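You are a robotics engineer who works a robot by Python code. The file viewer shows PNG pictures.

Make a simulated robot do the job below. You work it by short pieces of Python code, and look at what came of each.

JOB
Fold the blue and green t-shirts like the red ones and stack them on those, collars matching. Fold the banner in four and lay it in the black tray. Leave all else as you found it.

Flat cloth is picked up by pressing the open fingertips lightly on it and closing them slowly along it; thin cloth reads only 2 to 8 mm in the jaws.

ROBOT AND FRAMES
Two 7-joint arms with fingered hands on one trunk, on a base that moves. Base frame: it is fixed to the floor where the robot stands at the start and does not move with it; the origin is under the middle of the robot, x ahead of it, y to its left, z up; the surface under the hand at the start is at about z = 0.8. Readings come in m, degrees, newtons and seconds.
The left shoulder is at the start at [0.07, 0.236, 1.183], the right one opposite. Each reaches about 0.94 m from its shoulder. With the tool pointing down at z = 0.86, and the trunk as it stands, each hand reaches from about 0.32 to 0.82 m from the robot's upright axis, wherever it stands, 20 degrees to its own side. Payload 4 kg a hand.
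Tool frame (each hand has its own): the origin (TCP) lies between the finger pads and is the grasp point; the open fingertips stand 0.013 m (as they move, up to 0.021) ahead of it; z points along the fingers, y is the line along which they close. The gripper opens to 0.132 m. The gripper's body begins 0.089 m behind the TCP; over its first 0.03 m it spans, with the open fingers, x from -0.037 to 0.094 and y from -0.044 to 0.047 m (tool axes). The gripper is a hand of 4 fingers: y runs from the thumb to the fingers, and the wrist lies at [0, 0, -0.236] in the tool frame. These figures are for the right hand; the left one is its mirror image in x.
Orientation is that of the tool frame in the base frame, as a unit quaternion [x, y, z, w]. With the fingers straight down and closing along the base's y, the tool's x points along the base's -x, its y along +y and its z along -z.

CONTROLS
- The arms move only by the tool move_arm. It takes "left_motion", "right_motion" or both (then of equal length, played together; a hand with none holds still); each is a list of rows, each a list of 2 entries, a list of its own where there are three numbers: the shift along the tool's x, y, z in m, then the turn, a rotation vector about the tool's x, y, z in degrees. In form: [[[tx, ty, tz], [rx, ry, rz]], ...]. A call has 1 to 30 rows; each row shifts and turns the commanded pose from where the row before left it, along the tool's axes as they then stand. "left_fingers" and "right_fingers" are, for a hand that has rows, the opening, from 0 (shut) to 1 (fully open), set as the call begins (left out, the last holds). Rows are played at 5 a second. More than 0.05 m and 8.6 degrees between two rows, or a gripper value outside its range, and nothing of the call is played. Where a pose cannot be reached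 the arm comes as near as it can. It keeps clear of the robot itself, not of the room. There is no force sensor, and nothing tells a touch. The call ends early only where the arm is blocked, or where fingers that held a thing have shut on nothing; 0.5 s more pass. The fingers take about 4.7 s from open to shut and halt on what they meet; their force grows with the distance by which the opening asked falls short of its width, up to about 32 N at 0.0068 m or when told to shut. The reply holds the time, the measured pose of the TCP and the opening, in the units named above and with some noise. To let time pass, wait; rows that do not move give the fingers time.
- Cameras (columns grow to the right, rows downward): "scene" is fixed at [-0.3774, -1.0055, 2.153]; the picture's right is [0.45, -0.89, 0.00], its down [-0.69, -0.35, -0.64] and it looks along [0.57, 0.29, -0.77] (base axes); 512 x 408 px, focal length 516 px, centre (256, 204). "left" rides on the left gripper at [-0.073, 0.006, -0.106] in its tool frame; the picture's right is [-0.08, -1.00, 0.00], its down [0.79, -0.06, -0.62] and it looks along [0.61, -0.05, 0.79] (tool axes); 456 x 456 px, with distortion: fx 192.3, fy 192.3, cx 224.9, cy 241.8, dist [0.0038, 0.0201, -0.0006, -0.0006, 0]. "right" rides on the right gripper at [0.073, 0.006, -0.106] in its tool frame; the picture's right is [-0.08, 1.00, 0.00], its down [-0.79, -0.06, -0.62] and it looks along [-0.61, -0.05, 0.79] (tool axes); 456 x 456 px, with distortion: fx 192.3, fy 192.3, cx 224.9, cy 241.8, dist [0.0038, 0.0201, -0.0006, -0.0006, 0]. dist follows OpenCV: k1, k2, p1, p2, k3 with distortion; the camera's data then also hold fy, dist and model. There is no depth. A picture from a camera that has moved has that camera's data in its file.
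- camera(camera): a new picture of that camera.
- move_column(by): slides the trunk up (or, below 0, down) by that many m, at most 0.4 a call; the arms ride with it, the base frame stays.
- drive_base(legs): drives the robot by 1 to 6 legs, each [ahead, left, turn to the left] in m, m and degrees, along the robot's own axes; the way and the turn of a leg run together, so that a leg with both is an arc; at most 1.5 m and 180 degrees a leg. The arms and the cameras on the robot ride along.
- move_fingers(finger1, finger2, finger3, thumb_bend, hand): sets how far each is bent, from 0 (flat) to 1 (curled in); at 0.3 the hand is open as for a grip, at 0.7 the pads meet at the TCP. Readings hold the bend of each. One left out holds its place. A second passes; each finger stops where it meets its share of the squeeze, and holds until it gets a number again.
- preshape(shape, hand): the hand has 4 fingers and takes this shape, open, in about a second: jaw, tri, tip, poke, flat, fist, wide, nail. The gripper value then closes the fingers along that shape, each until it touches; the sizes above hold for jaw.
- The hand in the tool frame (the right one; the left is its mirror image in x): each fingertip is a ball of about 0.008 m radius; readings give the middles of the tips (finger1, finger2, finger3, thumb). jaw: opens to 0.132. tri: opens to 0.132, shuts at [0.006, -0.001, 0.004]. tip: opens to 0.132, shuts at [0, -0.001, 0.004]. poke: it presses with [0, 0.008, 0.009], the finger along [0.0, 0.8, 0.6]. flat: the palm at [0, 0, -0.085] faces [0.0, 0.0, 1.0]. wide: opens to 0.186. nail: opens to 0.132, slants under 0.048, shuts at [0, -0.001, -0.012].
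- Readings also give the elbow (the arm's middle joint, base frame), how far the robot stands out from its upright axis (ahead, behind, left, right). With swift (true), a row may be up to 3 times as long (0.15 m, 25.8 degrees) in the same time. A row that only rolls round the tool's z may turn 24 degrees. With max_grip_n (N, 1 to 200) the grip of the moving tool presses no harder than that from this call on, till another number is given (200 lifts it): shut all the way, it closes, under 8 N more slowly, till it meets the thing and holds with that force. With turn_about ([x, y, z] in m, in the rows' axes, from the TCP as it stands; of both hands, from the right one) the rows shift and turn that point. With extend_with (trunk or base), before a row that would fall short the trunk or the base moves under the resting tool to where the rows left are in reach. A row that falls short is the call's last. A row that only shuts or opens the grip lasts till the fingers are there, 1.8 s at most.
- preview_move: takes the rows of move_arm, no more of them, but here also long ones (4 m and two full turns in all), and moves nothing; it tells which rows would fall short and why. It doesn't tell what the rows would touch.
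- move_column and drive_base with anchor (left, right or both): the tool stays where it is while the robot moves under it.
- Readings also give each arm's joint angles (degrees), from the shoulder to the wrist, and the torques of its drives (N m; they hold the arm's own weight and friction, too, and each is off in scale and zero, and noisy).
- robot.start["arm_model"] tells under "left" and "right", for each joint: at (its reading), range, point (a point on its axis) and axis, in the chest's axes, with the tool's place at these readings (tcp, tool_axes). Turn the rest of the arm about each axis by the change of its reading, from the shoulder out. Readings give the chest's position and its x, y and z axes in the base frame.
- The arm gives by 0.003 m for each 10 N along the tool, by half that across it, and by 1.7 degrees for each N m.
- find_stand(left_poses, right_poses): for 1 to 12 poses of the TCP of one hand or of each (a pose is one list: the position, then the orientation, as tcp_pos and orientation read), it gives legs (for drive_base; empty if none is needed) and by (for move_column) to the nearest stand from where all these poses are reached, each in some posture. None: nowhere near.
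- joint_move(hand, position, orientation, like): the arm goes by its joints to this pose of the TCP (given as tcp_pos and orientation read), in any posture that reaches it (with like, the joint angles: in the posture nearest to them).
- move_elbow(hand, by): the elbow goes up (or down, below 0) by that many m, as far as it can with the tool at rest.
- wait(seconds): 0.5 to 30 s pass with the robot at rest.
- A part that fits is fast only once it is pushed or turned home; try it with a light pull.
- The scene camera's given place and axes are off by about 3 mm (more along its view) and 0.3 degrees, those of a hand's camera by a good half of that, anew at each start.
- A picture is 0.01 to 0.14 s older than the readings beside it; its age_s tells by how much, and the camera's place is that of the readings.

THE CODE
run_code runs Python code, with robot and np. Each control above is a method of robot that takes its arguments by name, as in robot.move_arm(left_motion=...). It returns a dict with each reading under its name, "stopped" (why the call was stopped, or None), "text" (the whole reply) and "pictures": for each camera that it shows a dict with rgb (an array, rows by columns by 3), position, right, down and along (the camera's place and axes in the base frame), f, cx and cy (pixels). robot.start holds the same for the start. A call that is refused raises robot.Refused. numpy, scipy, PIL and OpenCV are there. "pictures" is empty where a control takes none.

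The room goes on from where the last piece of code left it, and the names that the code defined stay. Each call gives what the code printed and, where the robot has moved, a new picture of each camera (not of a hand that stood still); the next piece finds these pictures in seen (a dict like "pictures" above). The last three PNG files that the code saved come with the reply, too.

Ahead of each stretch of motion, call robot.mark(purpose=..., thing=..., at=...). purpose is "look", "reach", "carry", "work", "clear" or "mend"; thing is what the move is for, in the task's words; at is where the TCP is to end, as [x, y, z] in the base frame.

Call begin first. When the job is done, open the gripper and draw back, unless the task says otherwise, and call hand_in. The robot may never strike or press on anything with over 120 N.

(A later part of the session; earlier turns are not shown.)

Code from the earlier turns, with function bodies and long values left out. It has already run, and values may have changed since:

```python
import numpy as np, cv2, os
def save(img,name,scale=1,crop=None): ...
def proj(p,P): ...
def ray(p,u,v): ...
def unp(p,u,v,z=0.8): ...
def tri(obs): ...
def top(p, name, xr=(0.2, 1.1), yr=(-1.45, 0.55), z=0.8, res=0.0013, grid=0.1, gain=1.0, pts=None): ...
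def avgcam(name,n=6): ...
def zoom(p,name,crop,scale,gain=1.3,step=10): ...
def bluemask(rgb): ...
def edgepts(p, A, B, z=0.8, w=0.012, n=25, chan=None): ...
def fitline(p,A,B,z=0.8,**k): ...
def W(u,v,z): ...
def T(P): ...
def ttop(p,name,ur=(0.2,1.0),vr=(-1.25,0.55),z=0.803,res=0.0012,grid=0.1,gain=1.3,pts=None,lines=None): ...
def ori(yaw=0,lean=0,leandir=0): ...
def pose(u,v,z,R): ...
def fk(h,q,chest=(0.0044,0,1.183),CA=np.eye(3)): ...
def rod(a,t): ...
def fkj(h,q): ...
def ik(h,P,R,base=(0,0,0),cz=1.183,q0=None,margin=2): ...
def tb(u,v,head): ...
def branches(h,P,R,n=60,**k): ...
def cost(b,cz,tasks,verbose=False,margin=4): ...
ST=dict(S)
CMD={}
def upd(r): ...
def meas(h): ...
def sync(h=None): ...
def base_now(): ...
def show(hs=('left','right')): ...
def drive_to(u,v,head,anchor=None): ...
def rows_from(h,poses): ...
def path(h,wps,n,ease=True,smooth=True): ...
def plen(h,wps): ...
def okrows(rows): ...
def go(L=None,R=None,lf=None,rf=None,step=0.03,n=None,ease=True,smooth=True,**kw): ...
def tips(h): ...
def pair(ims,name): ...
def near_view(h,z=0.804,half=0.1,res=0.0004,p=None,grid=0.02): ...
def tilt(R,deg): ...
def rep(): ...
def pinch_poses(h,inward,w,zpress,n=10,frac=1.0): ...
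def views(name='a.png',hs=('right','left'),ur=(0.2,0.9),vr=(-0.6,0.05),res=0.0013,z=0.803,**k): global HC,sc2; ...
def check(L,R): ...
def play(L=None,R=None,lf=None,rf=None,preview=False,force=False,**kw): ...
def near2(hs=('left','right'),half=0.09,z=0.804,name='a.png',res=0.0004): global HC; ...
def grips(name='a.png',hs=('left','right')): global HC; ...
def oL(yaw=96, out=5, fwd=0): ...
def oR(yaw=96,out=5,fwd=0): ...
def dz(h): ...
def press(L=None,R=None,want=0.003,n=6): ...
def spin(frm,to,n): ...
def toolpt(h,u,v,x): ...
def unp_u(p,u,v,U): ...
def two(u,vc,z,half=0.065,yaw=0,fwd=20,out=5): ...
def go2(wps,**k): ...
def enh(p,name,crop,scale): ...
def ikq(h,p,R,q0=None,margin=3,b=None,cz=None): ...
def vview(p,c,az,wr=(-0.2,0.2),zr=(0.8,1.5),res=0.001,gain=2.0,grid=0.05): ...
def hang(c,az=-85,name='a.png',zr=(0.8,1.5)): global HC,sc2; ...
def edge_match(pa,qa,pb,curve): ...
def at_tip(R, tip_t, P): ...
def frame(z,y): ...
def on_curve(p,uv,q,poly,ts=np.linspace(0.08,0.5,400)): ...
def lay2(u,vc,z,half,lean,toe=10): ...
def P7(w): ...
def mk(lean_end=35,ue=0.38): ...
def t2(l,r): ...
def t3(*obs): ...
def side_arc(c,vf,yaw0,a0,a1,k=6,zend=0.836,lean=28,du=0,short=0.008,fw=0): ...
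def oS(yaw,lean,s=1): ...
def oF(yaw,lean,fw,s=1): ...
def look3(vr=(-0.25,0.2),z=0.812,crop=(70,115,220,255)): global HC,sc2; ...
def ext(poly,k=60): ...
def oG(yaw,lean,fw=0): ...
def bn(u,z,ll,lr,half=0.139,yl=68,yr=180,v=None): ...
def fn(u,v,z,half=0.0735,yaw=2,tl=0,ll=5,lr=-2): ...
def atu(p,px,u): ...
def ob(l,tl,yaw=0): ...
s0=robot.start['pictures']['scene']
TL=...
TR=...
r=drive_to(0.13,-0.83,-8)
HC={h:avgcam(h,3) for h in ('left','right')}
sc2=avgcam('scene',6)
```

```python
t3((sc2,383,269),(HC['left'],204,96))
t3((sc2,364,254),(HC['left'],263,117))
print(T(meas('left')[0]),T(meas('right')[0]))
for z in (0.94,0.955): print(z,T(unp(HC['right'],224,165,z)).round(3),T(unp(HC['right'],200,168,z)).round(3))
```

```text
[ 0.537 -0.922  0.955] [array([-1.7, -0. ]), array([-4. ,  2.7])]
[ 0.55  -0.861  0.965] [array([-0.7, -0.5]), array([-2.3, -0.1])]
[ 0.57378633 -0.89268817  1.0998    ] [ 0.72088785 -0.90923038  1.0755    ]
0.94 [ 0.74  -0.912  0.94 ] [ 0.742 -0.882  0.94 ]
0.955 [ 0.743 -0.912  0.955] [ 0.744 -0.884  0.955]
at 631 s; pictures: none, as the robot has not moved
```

```python
go([(0.64,-1.0,1.075,ob(15,8,-2)),(0.688,-1.115,1.025,ob(17,14)),(0.692,-1.148,0.982,ob(17,16))],[(0.788,-1.008,1.05,ob(11,8,-2)),(0.836,-1.118,1.0,ob(14,14)),(0.840,-1.152,0.957,ob(14,16))],step=0.02)
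HC={h:avgcam(h,3) for h in ('left','right')}; sc2=avgcam('scene',6)
pair([zoom(HC[h],None,(60,40,420,380),2.2,gain=1.9,step=40) for h in ('left','right')],'b.png')
zoom(sc2,'a.png',(370,170,512,330),6,gain=1.7,step=20)
```

```text
left hand would fall short: row 4, 5, 6, 7, 9 (row 4: the arm would meet the other arm; short by 0.014 m and 1.0 degrees; another posture of the arm reaches the last pose; with extend_with the robot looks for a place from which the rows are in reach)
left fingertips at the last pose, as now bent (base frame): [[0.553, -1.285, 0.997], [0.589, -1.211, 0.979], [0.6, -1.281, 1.005], [0.592, -1.192, 0.976]]
right fingertips at the last pose, as now bent (base frame): [[0.745, -1.307, 0.985], [0.736, -1.233, 0.952], [0.703, -1.295, 0.968], [0.738, -1.215, 0.95]]
Traceback (most recent call last):
  File "code205", line 1, in <module>
    go([(0.64,-1.0,1.075,ob(15,8,-2)),(0.688,-1.115,1.025,ob(17,14)),(0.692,-1.148,0.982,ob(17,16))],[(0.788,-1.008,1.05,ob(11,8,-2)),(0.836,-1.118,1.0,ob(14,14)),(0.840,-1.152,0.957,ob(14,16))],step=0.02)
    ~~^^^^^^^^^^^^^^^^^^^^^^^^^^^^^^^^^^^^^^^^^^^^^^^^^^^^^^^^^^^^^^^^^^^^^^^^^^^^^^^^^^^^^^^^^^^^^^^^^^^^^^^^^^^^^^^^^^^^^^^^^^^^^^^^^^^^^^^^^^^^^^^^^^^^^^^^^^^^^^^^^^^^^^^^^^^^^^^^^^^^^^^^^^^^^^^^^^^^^^^
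  File "code12", line 62, in go
    return play(PL,PR,lf,rf,**kw)
  File "code38", line 13, in play
    if not ok and not force: print(t[:900]); raise RuntimeError('preview says out of reach; nothing moved')
                                             ^^^^^^^^^^^^^^^^^^^^^^^^^^^^^^^^^^^^^^^^^^^^^^^^^^^^^^^^^^^^^^
RuntimeError: preview says out of reach; nothing moved
at 631 s; pictures: scene
```

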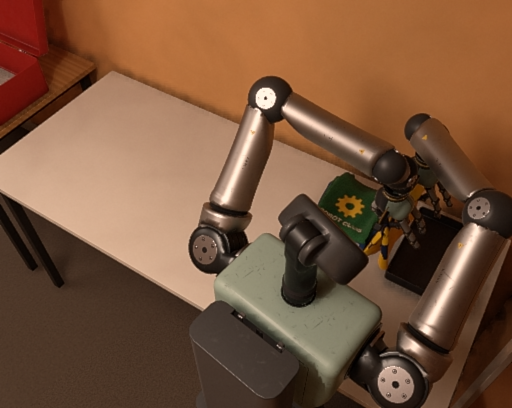

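```python
def mkpath(tlL,tlR,lL,lR,v0=-1.148,yl=0):
    L=[(0.635,-0.99,1.075,ob(lL,tlL*0.6,-2+yl)),(0.688,v0+0.033,1.025,ob(lL,tlL,yl)),(0.692,v0,0.982,ob(lL,tlL,yl))]
    R=[(0.783,-1.0,1.05,ob(lR,tlR*0.3,-2)),(0.836,v0+0.03,1.0,ob(lR,tlR)),(0.840,v0-0.004,0.957,ob(lR,tlR))]
    return L,R
for a in [(28,5,17,10),(35,5,17,10),(35,0,22,8),(40,8,12,10),(30,0,25,8)]:
    print(a,end=' '); L,R=mkpath(*a); go(L,R,step=0.02,preview=True)
```

```text
(28, 5, 17, 10) PREVIEW ok
(35, 5, 17, 10) PREVIEW ok
(35, 0, 22, 8) PREVIEW ok
(40, 8, 12, 10) PREVIEW ok
(30, 0, 25, 8) PREVIEW ok
at 631 s; pictures: scene
```

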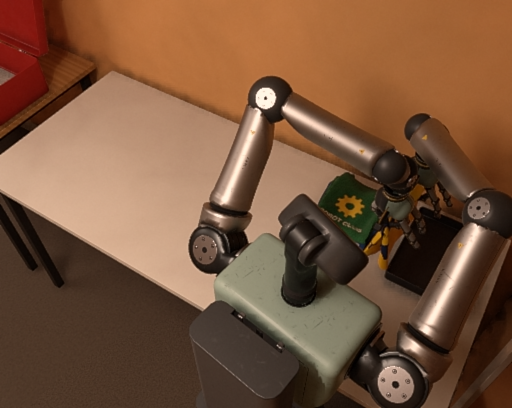

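```python
L,R=mkpath(28,5,17,10)
TL=[(0.692,-1.122,0.964,ob(17,28)),(0.692,-1.083,0.943,ob(16,28)),(0.692,-1.04,0.913,ob(15,27)),(0.692,-0.997,0.877,ob(14,24)),(0.692,-0.972,0.855,ob(14,20))]
TR=[(0.840,-1.13,0.94,ob(10,6)),(0.840,-1.097,0.922,ob(11,8)),(0.840,-1.06,0.896,ob(12,10)),(0.840,-1.02,0.864,ob(13,12)),(0.840,-0.998,0.843,ob(13,12))]
ok=go(L+TL,R+TR,step=0.025,preview=True)
if ok:
    go(L,R,step=0.02)
    HC={h:avgcam(h,3) for h in ('left','right')}; sc2=avgcam('scene',6)
    pair([zoom(HC[h],None,(60,40,420,380),2.2,gain=1.9,step=40) for h in ('left','right')],'b.png')
    zoom(sc2,'a.png',(370,170,512,330),6,gain=1.7,step=20)
```

```text
PREVIEW ok
at 636 s; pictures: scene, right, left, b.png, a.png
```

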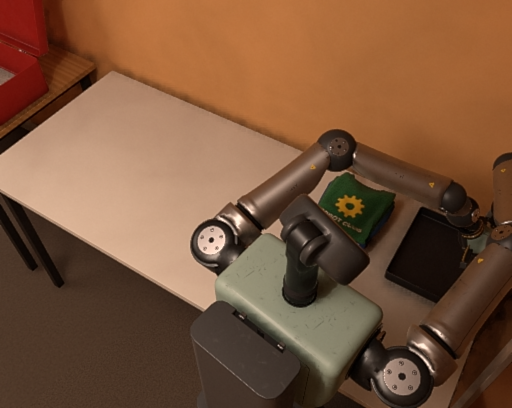

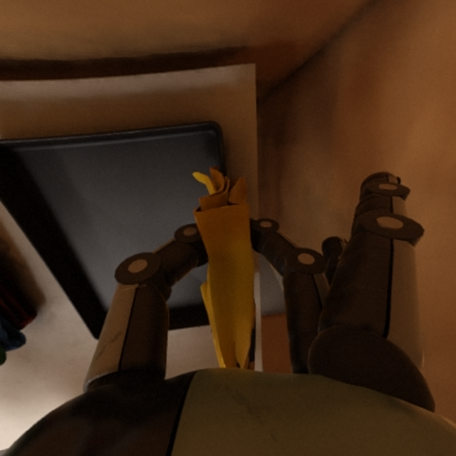

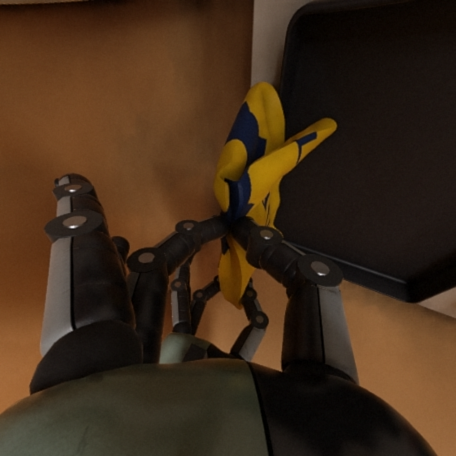

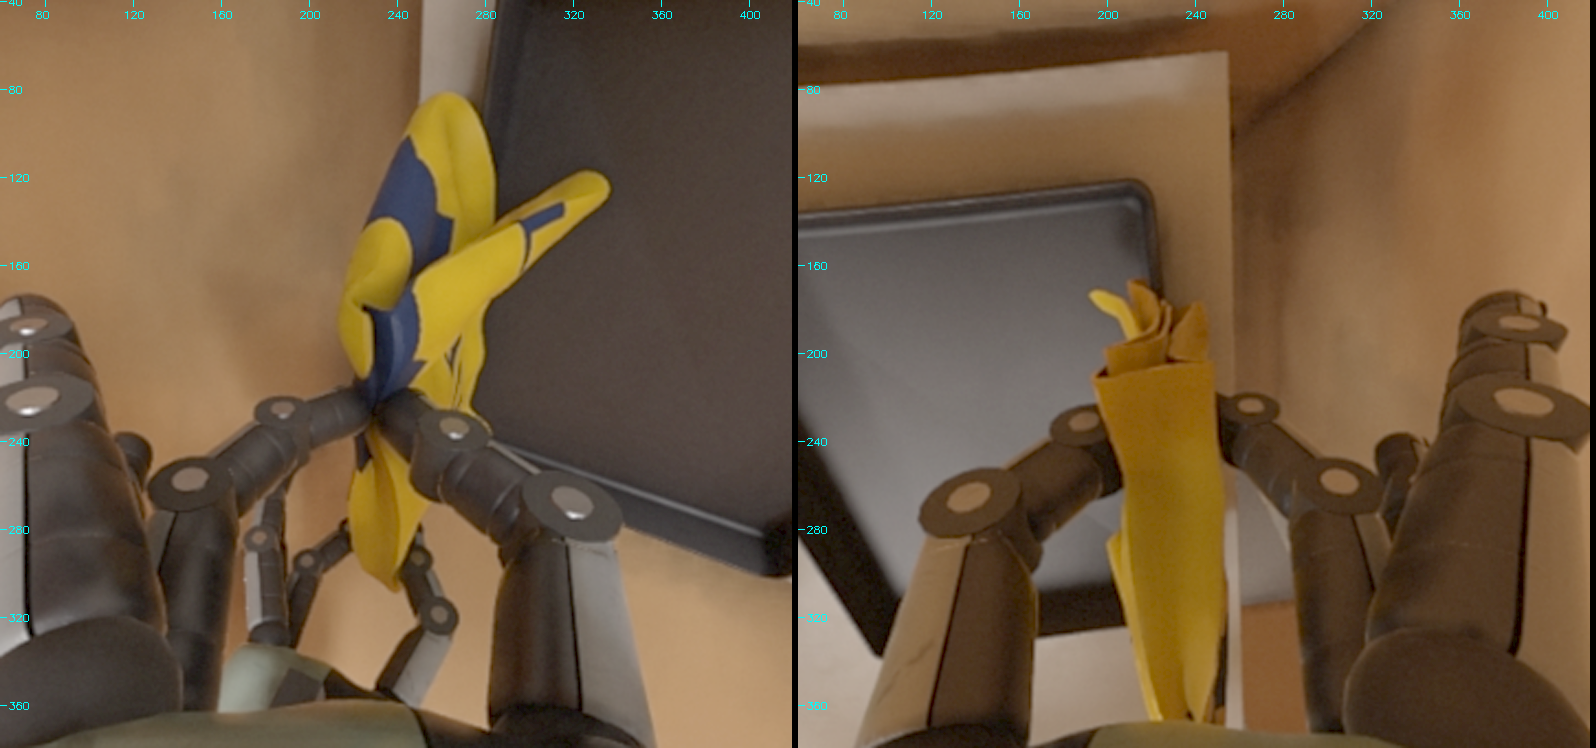

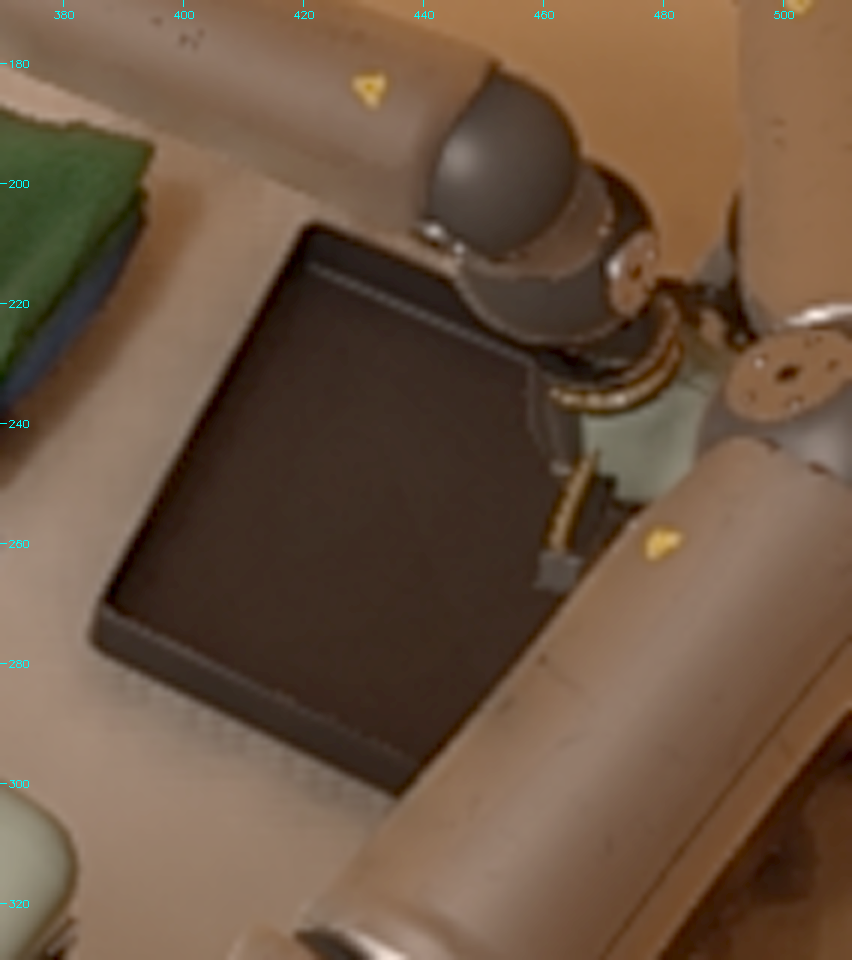

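```python
print(T(meas('left')[0]),T(meas('right')[0]),ST['left_width'],ST['right_width'])
HC={h:avgcam(h,4) for h in ('left','right')}
pair([zoom(HC['left'],None,(210,70,350,250),5,gain=1.9,step=10),zoom(HC['right'],None,(180,155,280,335),5,gain=1.9,step=10)],'a.png')
t3((HC['left'],334,123),(HC['right'],202,284))
for z in (0.83,0.845): print(z,T(unp(HC['left'],334,123,z)).round(3),T(unp(HC['left'],264,83,z)).round(3),T(unp(HC['right'],193,173,z)).round(3),T(unp(HC['right'],213,168,z)).round(3),T(unp(HC['right'],243,178,z)).round(3))
```

```text
[ 0.69243511 -1.14852077  0.9818    ] [ 0.84015813 -1.15266162  0.9564    ] 0.0065 0.0
[ 0.685 -1.11   0.819] [array([1.2, 0.4]), array([ 0.7, -0. ])]
0.83 [ 0.681 -1.111  0.83 ] [ 0.655 -1.184  0.83 ] [ 0.862 -1.125  0.83 ] [ 0.866 -1.15   0.83 ] [ 0.85  -1.185  0.83 ]
0.845 [ 0.675 -1.111  0.845] [ 0.651 -1.178  0.845] [ 0.864 -1.127  0.845] [ 0.867 -1.15   0.845] [ 0.853 -1.183  0.845]
at 636 s; pictures: a.png
```

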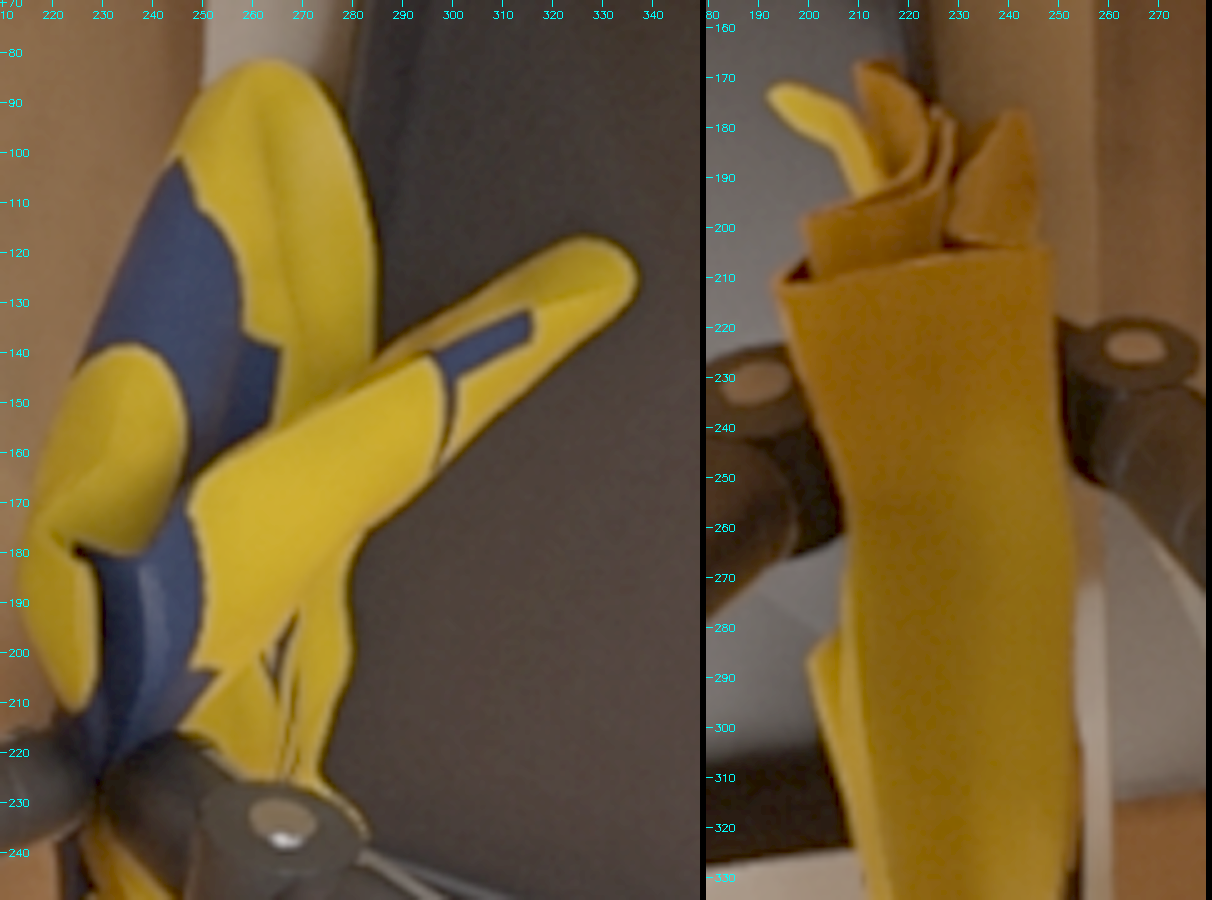

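```python
TL=[(0.693,-1.15,0.958,ob(17,28)),(0.693,-1.105,0.948,ob(17,28)),(0.693,-1.06,0.927,ob(16,28)),(0.693,-1.02,0.897,ob(15,27)),(0.693,-0.988,0.868,ob(14,24))]
TR=[(0.841,-1.155,0.934,ob(10,5)),(0.841,-1.115,0.925,ob(10,6)),(0.841,-1.076,0.906,ob(11,8)),(0.841,-1.041,0.88,ob(12,10)),(0.841,-1.012,0.855,ob(13,12))]
go(TL,TR,step=0.014)
HC={h:avgcam(h,4) for h in ('left','right')}; sc2=avgcam('scene',6)
pair([zoom(HC[h],None,(20,40,456,380),1.85,gain=1.9,step=40) for h in ('left','right')],'b.png')
pair([ttop(HC[h],None,ur=(0.60,0.93),vr=(-1.19,-0.89),res=0.0006,gain=2.0,z=0.815,grid=0.05) for h in ('left','right')],'a.png')
```

```text
at 640 s; pictures: scene, right, left, b.png, a.png
```

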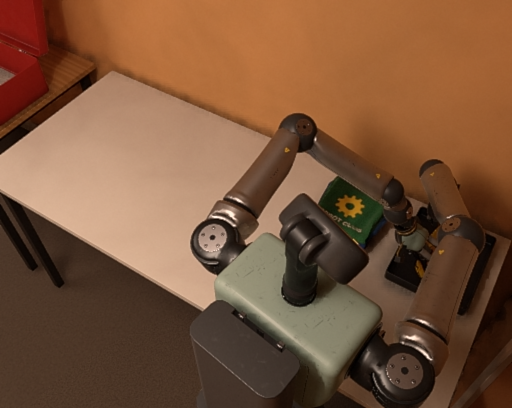

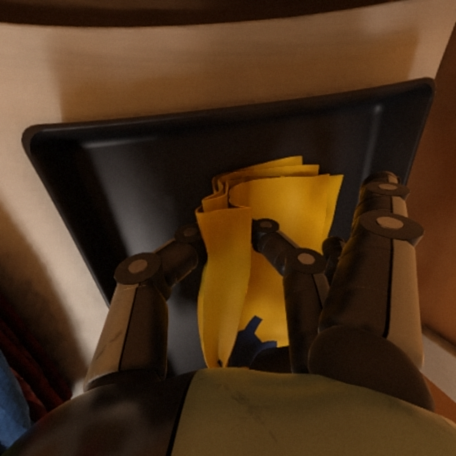

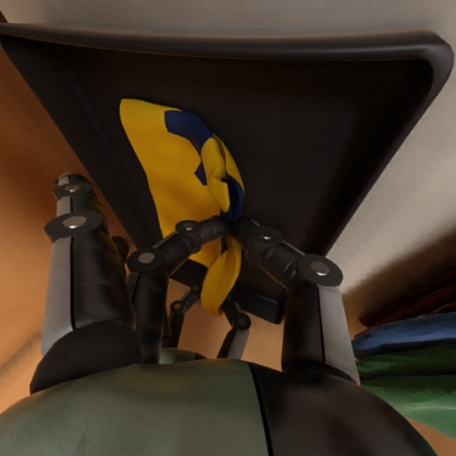

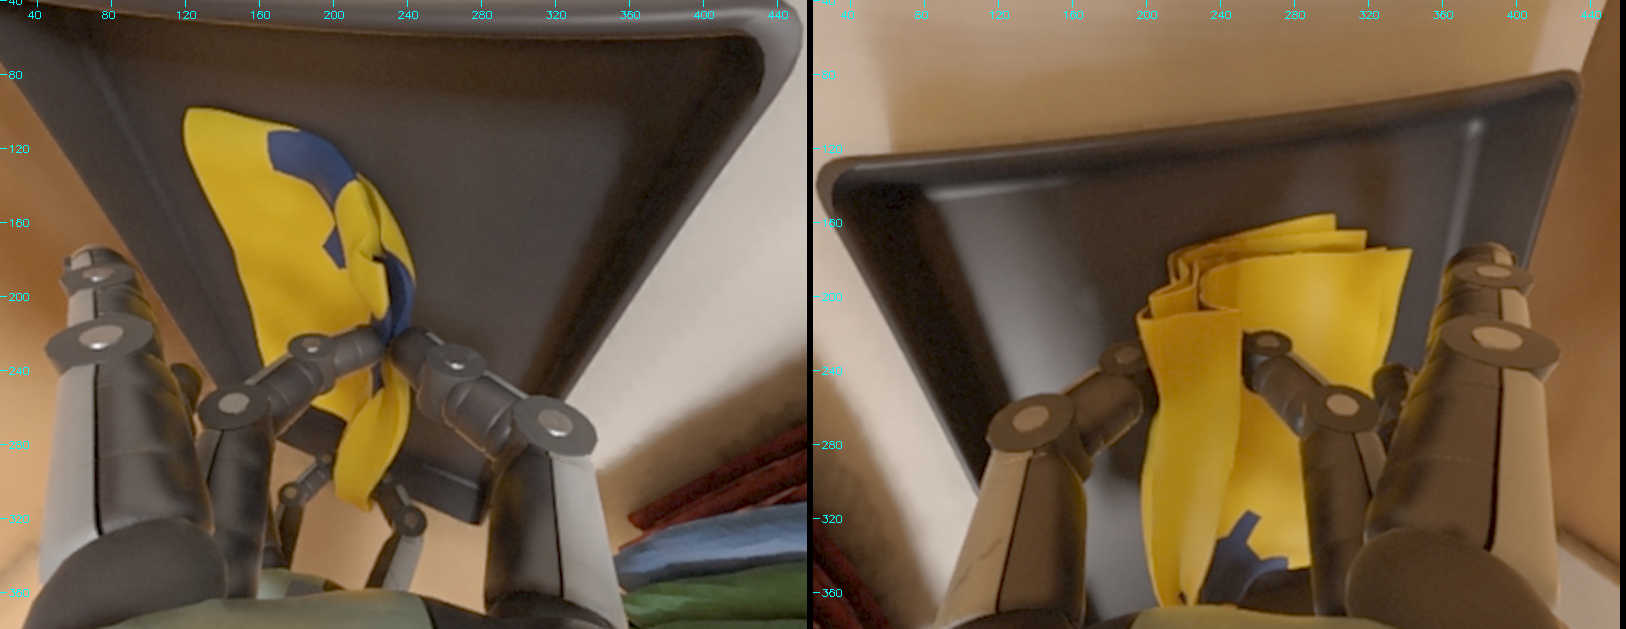

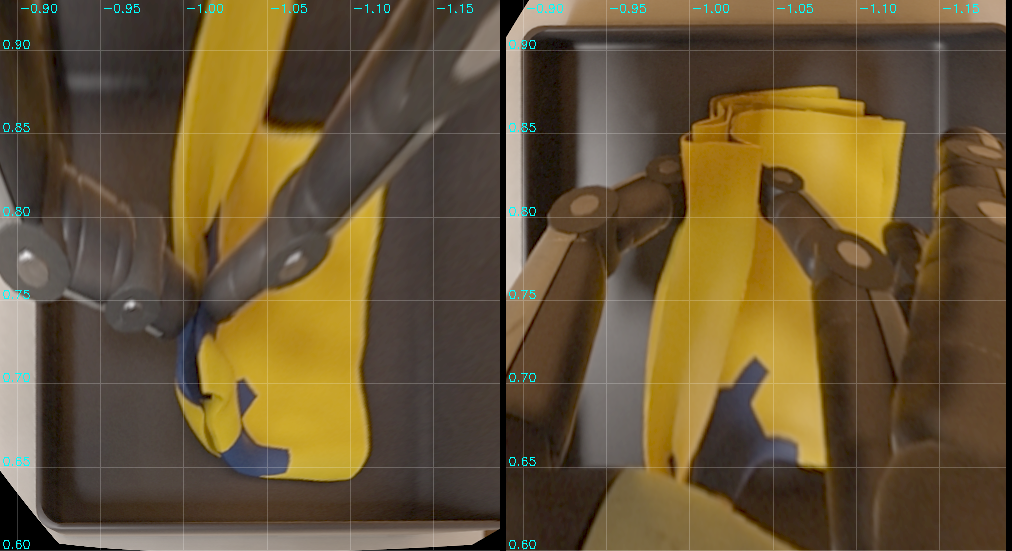

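```python
S=avgcam('scene',6); HL=avgcam('left',3); HR=avgcam('right',3)
pair([zoom(HL,None,(0,0,456,456),1.7,gain=1.8,step=50),zoom(HR,None,(0,0,456,456),1.7,gain=1.8,step=50)],'a.png')
c=proj(S,np.array([W(0.76,-1.03,0.82)]))[0]; print(c)
x,y=int(c[0]),int(c[1])
zoom(S,'b.png',(max(0,x-70),max(0,y-70),min(512,x+70),min(408,y+70)),6,gain=1.6)
print(tips('left'),tips('right'))
```

```text
[434.35395724 256.04150882]
[[ 0.66085506 -1.0687945   0.8967636 ]
 [ 0.69311881 -0.99510892  0.86569874]
 [ 0.70827675 -1.06158409  0.8994269 ]
 [ 0.69393779 -0.97793861  0.86104581]] [[ 0.85915506 -1.09780167  0.87713834]
 [ 0.84237171 -1.02248692  0.84935942]
 [ 0.81629075 -1.09021021  0.86083985]
 [ 0.84224968 -1.00451602  0.84824067]]
at 640 s; pictures: a.png, b.png
```

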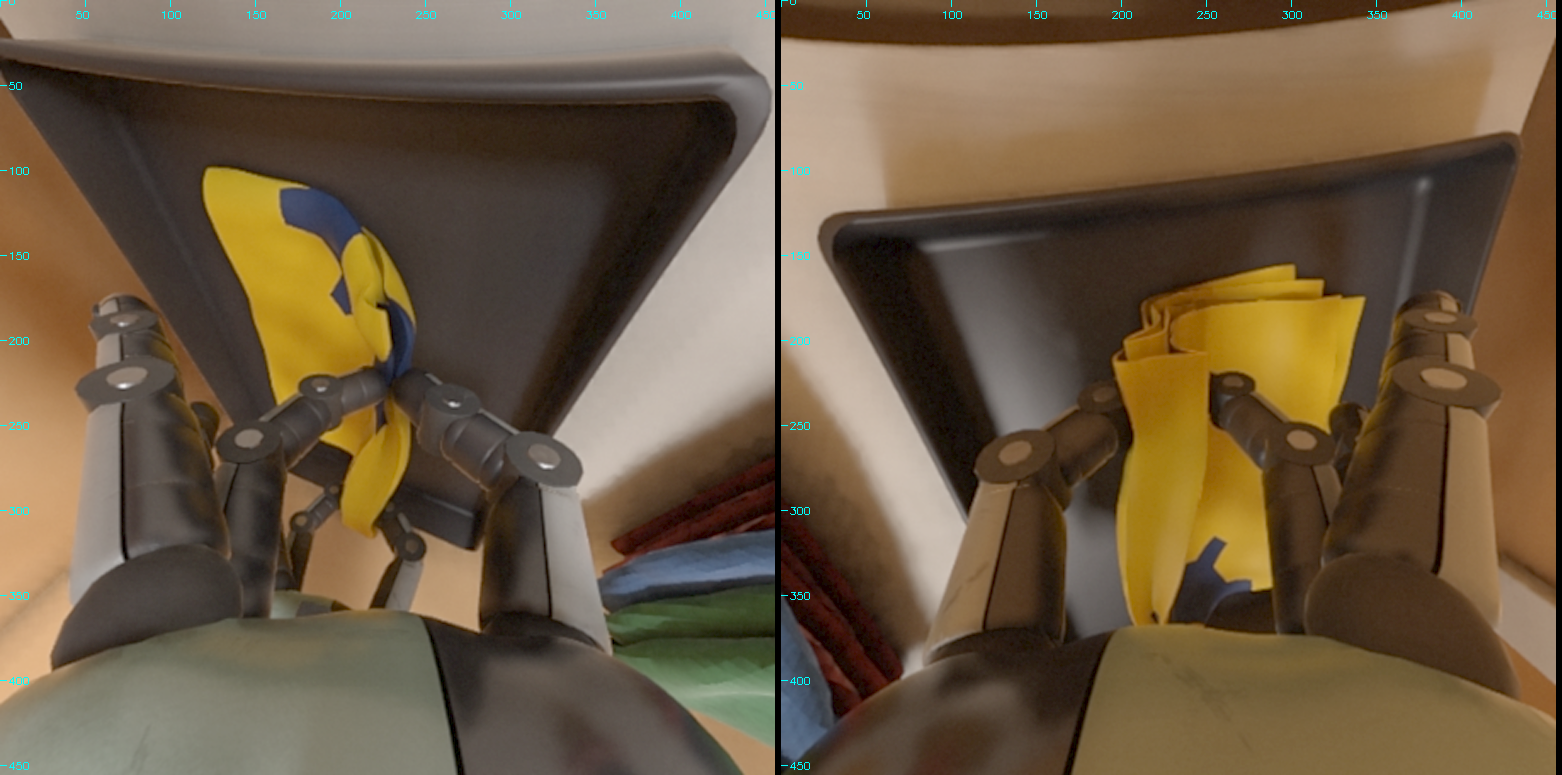

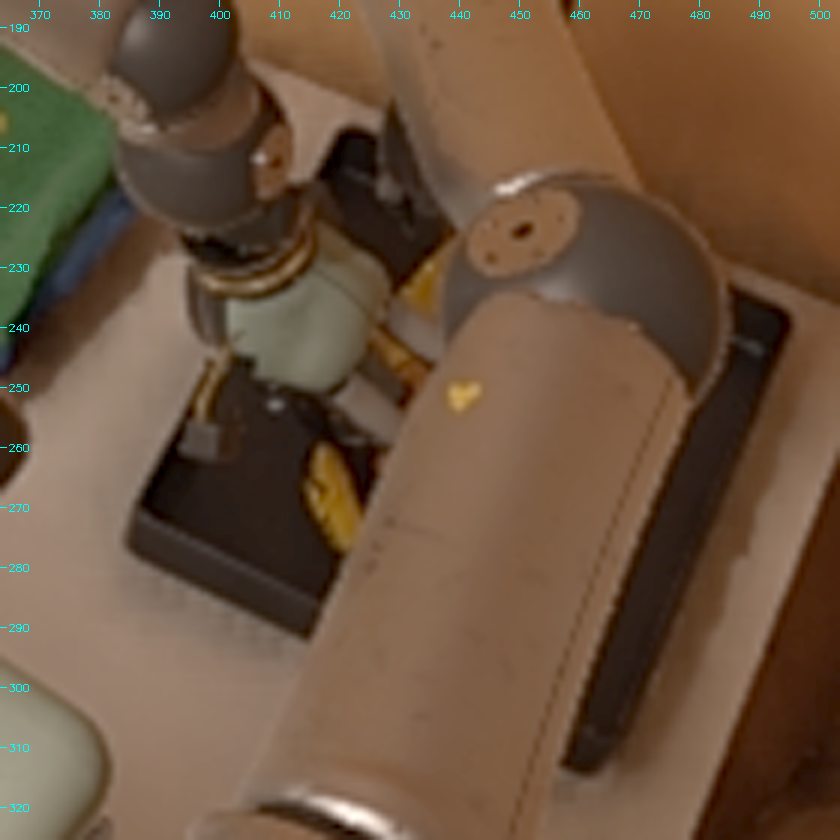

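```python
Lw=[(0.692,-0.966,0.851,ob(14,20))]; Rw=[(0.840,-0.988,0.836,ob(13,12))]
ok=go(Lw,Rw,n=5,preview=True)
if ok:
    robot.mark(purpose='carry',thing='banner',at=list(map(float,W(0.840,-0.988,0.836))))
    go(Lw,Rw,n=5)
    rep()
    HL=avgcam('left',3); HR=avgcam('right',3)
    pair([zoom(HL,None,(0,0,456,456),1.7,gain=1.8,step=50),zoom(HR,None,(0,0,456,456),1.7,gain=1.8,step=50)],'a.png')
    print(tips('left'),tips('right'))
```

```text
PREVIEW ok
left dz -0.1 z 0.8510 w 0.0065 tipz [-0.0003  0.0042  0.0047  0.0015] tq [25.03, 2.92, 9.96, -3.6, 0.6, -0.49, 0.15]
right dz -1.0 z 0.8360 w 0.0 tipz [0.0001 0.0072 0.0046 0.0045] tq [27.06, 1.54, 2.9, -4.66, 0.12, -0.55, -0.03]
[[ 0.66055226 -1.04965103  0.87421929]
 [ 0.69203102 -0.97357422  0.84858833]
 [ 0.70787106 -1.04207991  0.87761183]
 [ 0.69265747 -0.95610954  0.84516307]] [[ 0.85783113 -1.07405774  0.85769151]
 [ 0.84116352 -0.9987017   0.82995494]
 [ 0.81495467 -1.06636963  0.84147047]
 [ 0.84107888 -0.98073038  0.82883939]]
at 642 s; pictures: scene, right, left, a.png
```

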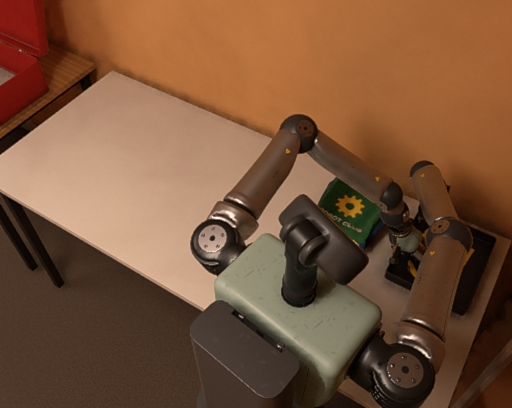

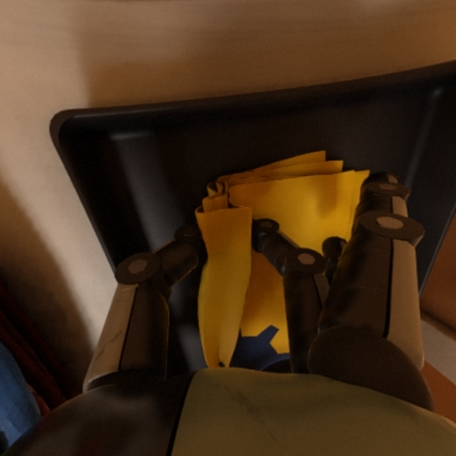

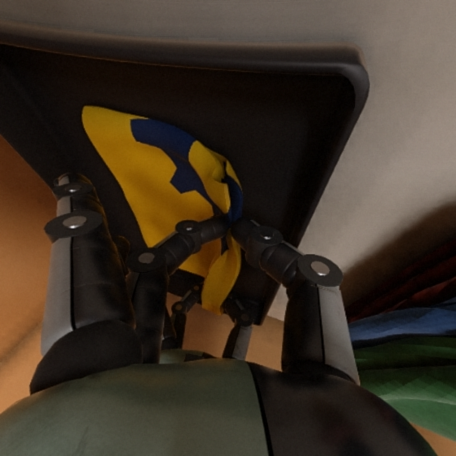

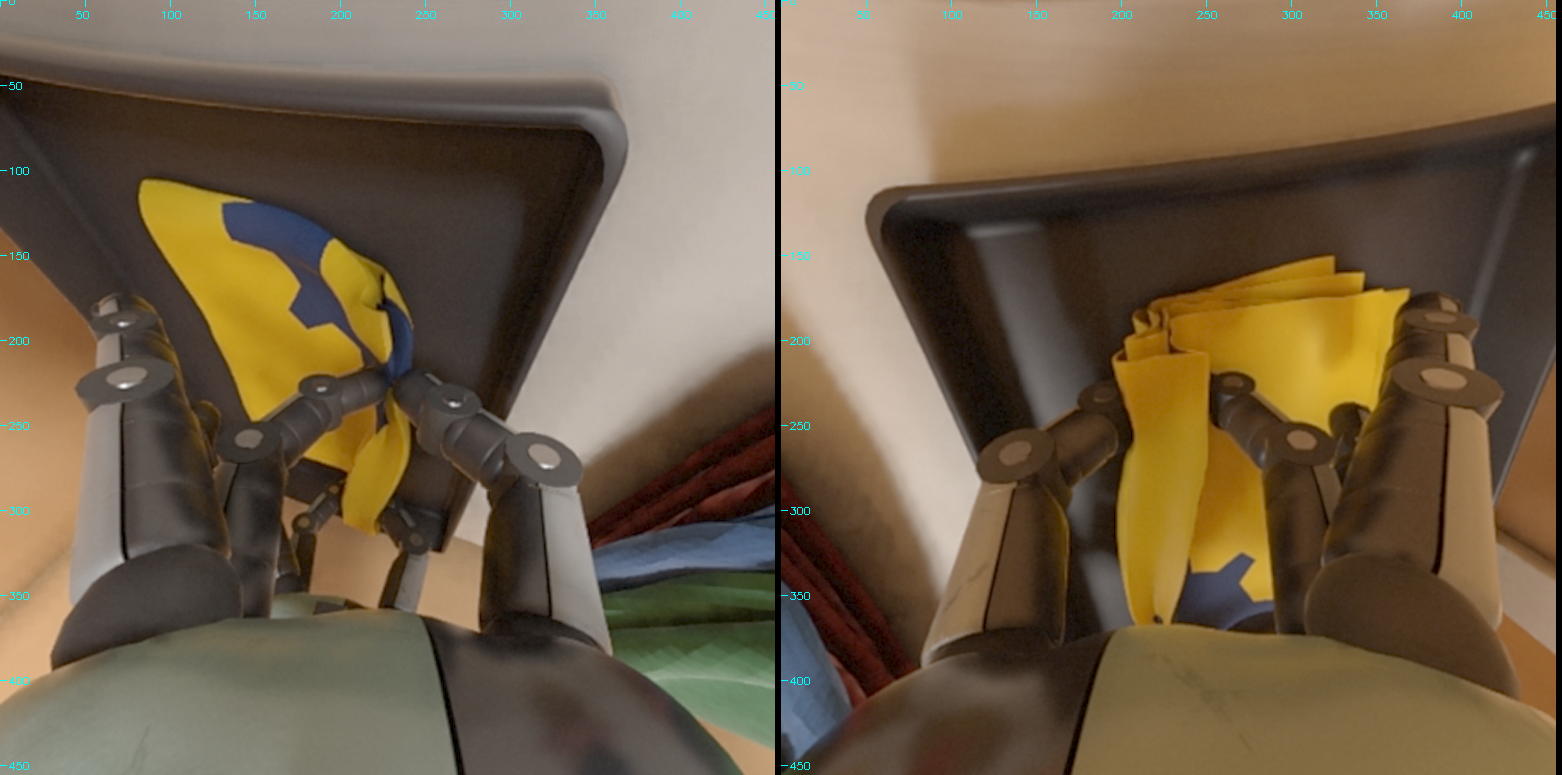

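```python
HL=avgcam('left',8); HR=avgcam('right',8)
pair([zoom(HL,None,(70,90,270,290),4,gain=1.8,step=20),zoom(HR,None,(180,130,380,330),4,gain=1.8,step=20)],'a.png')
pair([ttop(h,None,ur=(0.58,0.95),vr=(-1.2,-0.88),z=0.809,res=0.0005,grid=0.05,gain=2.0) for h in (HL,HR)],'b.png')
```

```text
at 642 s; pictures: a.png, b.png
```

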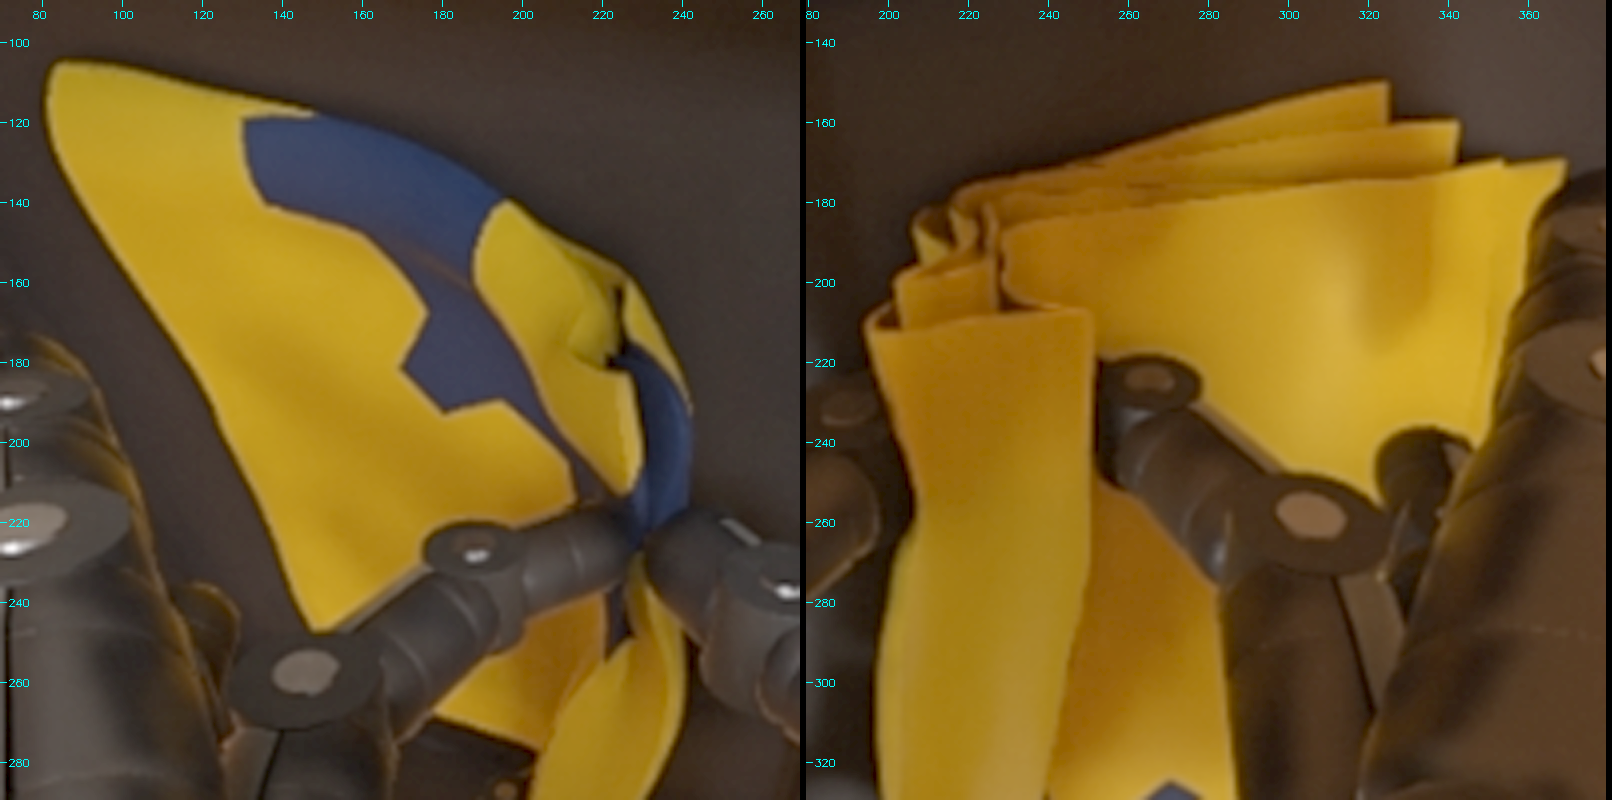

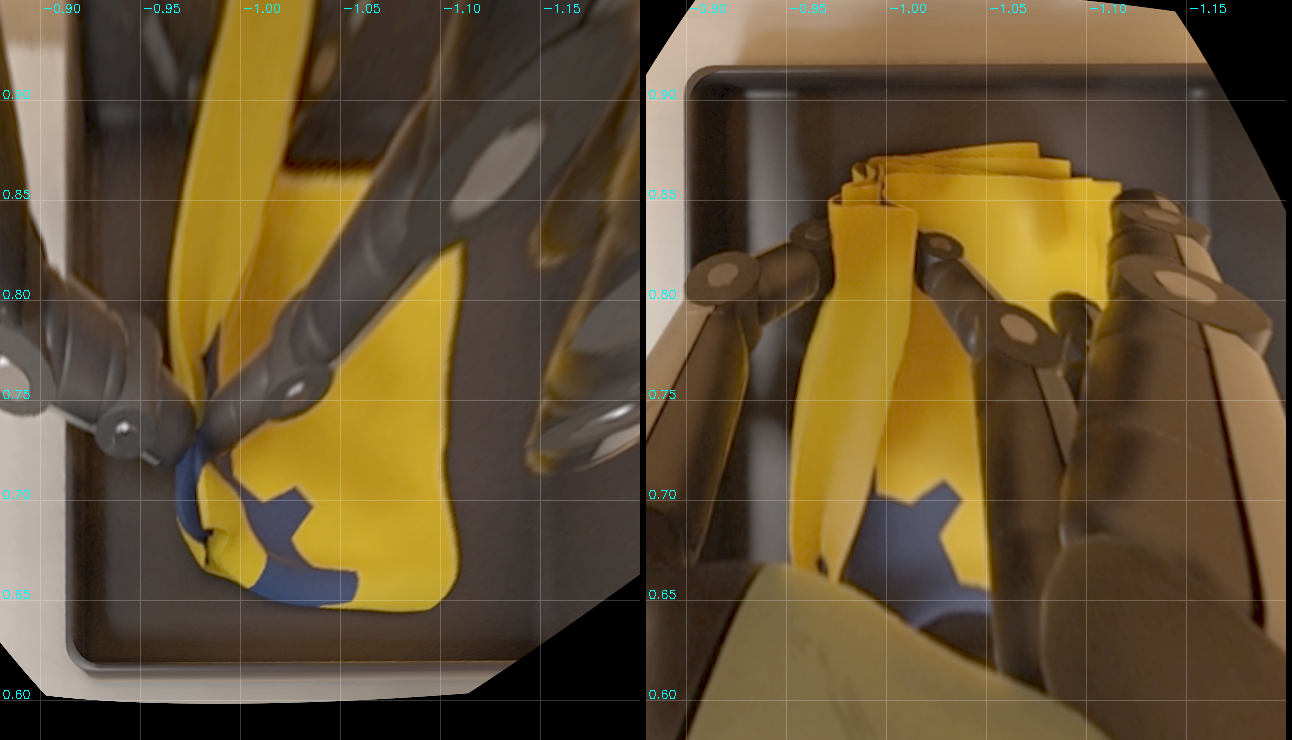

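```python
Lw=[(0.692,-0.955,0.866,ob(14,19))]; Rw=[(0.840,-0.968,0.841,ob(13,7))]
ok=go(Lw,Rw,n=7,preview=True)
if ok:
    robot.mark(purpose='clear',thing='banner',at=list(map(float,W(0.840,-0.968,0.841))))
    go(Lw,Rw,lf=0.032,rf=0.032,n=7)
    rep()
    HL=avgcam('left',4); HR=avgcam('right',4)
    pair([zoom(HL,None,(70,90,290,310),3.6,gain=1.8,step=20),zoom(HR,None,(140,110,380,350),3.3,gain=1.8,step=20)],'a.png')
    print(tips('left'),tips('right'))
```

```text
PREVIEW ok
left dz -0.3 z 0.8660 w 0.0324 tipz [-0.012   0.0055 -0.0122  0.0025] tq [23.68, 3.0, 9.61, -3.79, 0.65, -0.5, 0.1]
right dz -0.6 z 0.8410 w 0.0328 tipz [-0.0112  0.0063 -0.0079  0.0026] tq [26.51, 1.12, 3.33, -4.81, 0.13, -0.42, -0.02]
[[ 0.6593168  -1.04819013  0.90349543]
 [ 0.69200664 -0.97922052  0.86799815]
 [ 0.70417736 -1.04915792  0.91537118]
 [ 0.69527338 -0.93250461  0.85540641]] [[ 0.85642347 -1.0684379   0.86819202]
 [ 0.84071187 -0.99388286  0.83723928]
 [ 0.81248165 -1.06507364  0.85443746]
 [ 0.84065252 -0.94380164  0.83478003]]
at 644 s; pictures: scene, right, left, a.png
```

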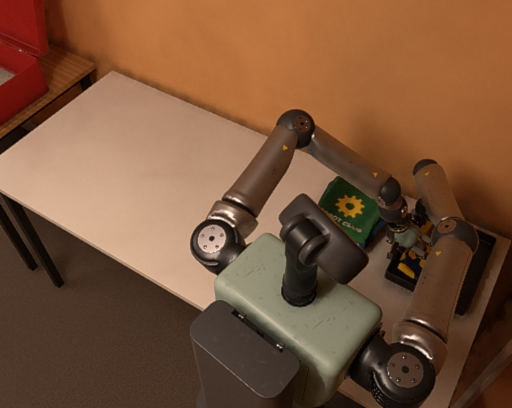

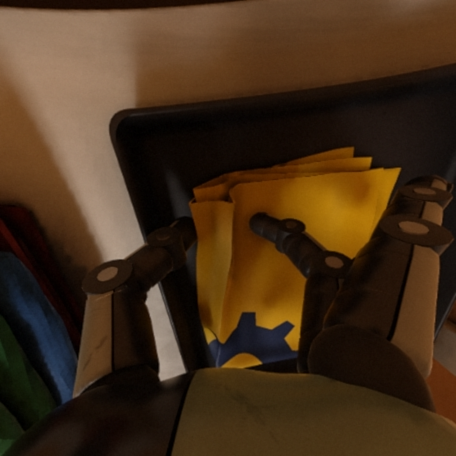

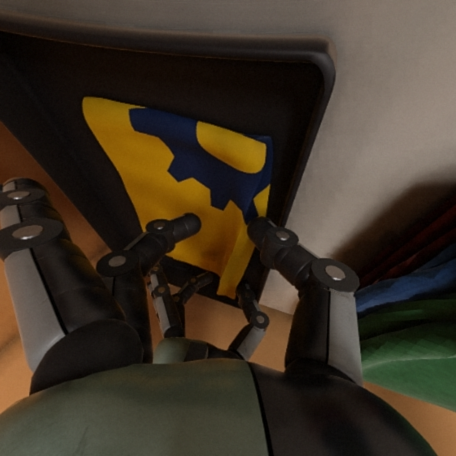

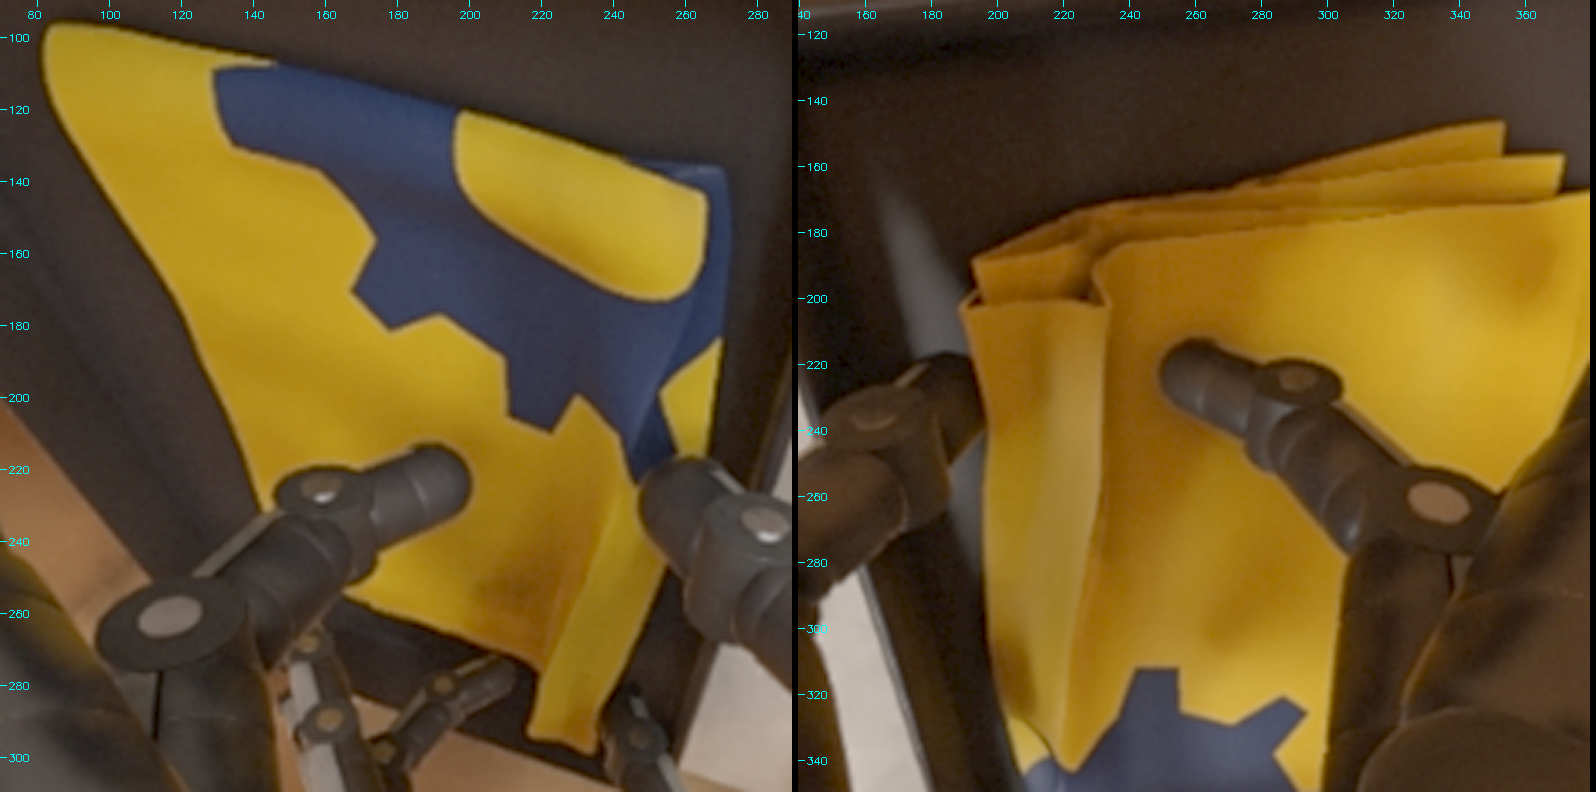

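```python
Lw=[(0.686,-0.945,0.893,ob(14,19)),(0.668,-0.925,0.945,ob(14,19))]
Rw=[(0.840,-0.954,0.858,ob(13,7)),(0.838,-0.945,0.900,ob(13,7))]
ok=go(Lw,Rw,n=8,preview=True)
if ok:
    robot.mark(purpose='clear',thing='banner',at=list(map(float,W(0.838,-0.945,0.900))))
    go(Lw,Rw,n=8)
    rep()
    HL=avgcam('left',6); HR=avgcam('right',6)
    pair([zoom(HL,None,(70,70,290,290),3.6,gain=1.8,step=20),zoom(HR,None,(180,130,400,350),3.6,gain=1.8,step=20)],'a.png')
    pair([ttop(h,None,ur=(0.58,0.95),vr=(-1.2,-0.88),z=0.811,res=0.0005,grid=0.05,gain=2.0) for h in (HL,HR)],'b.png')
```

```text
PREVIEW ok
left dz -0.3 z 0.9450 w 0.0324 tipz [-0.012   0.0047 -0.0122  0.0025] tq [22.88, 3.16, 9.86, -3.86, 0.51, -0.66, 0.16]
right dz -0.4 z 0.9000 w 0.0328 tipz [-0.0112  0.0063 -0.0126  0.0026] tq [26.11, 2.27, 3.18, -4.84, 0.14, -0.5, -0.03]
at 646 s; pictures: scene, right, left, a.png, b.png
```

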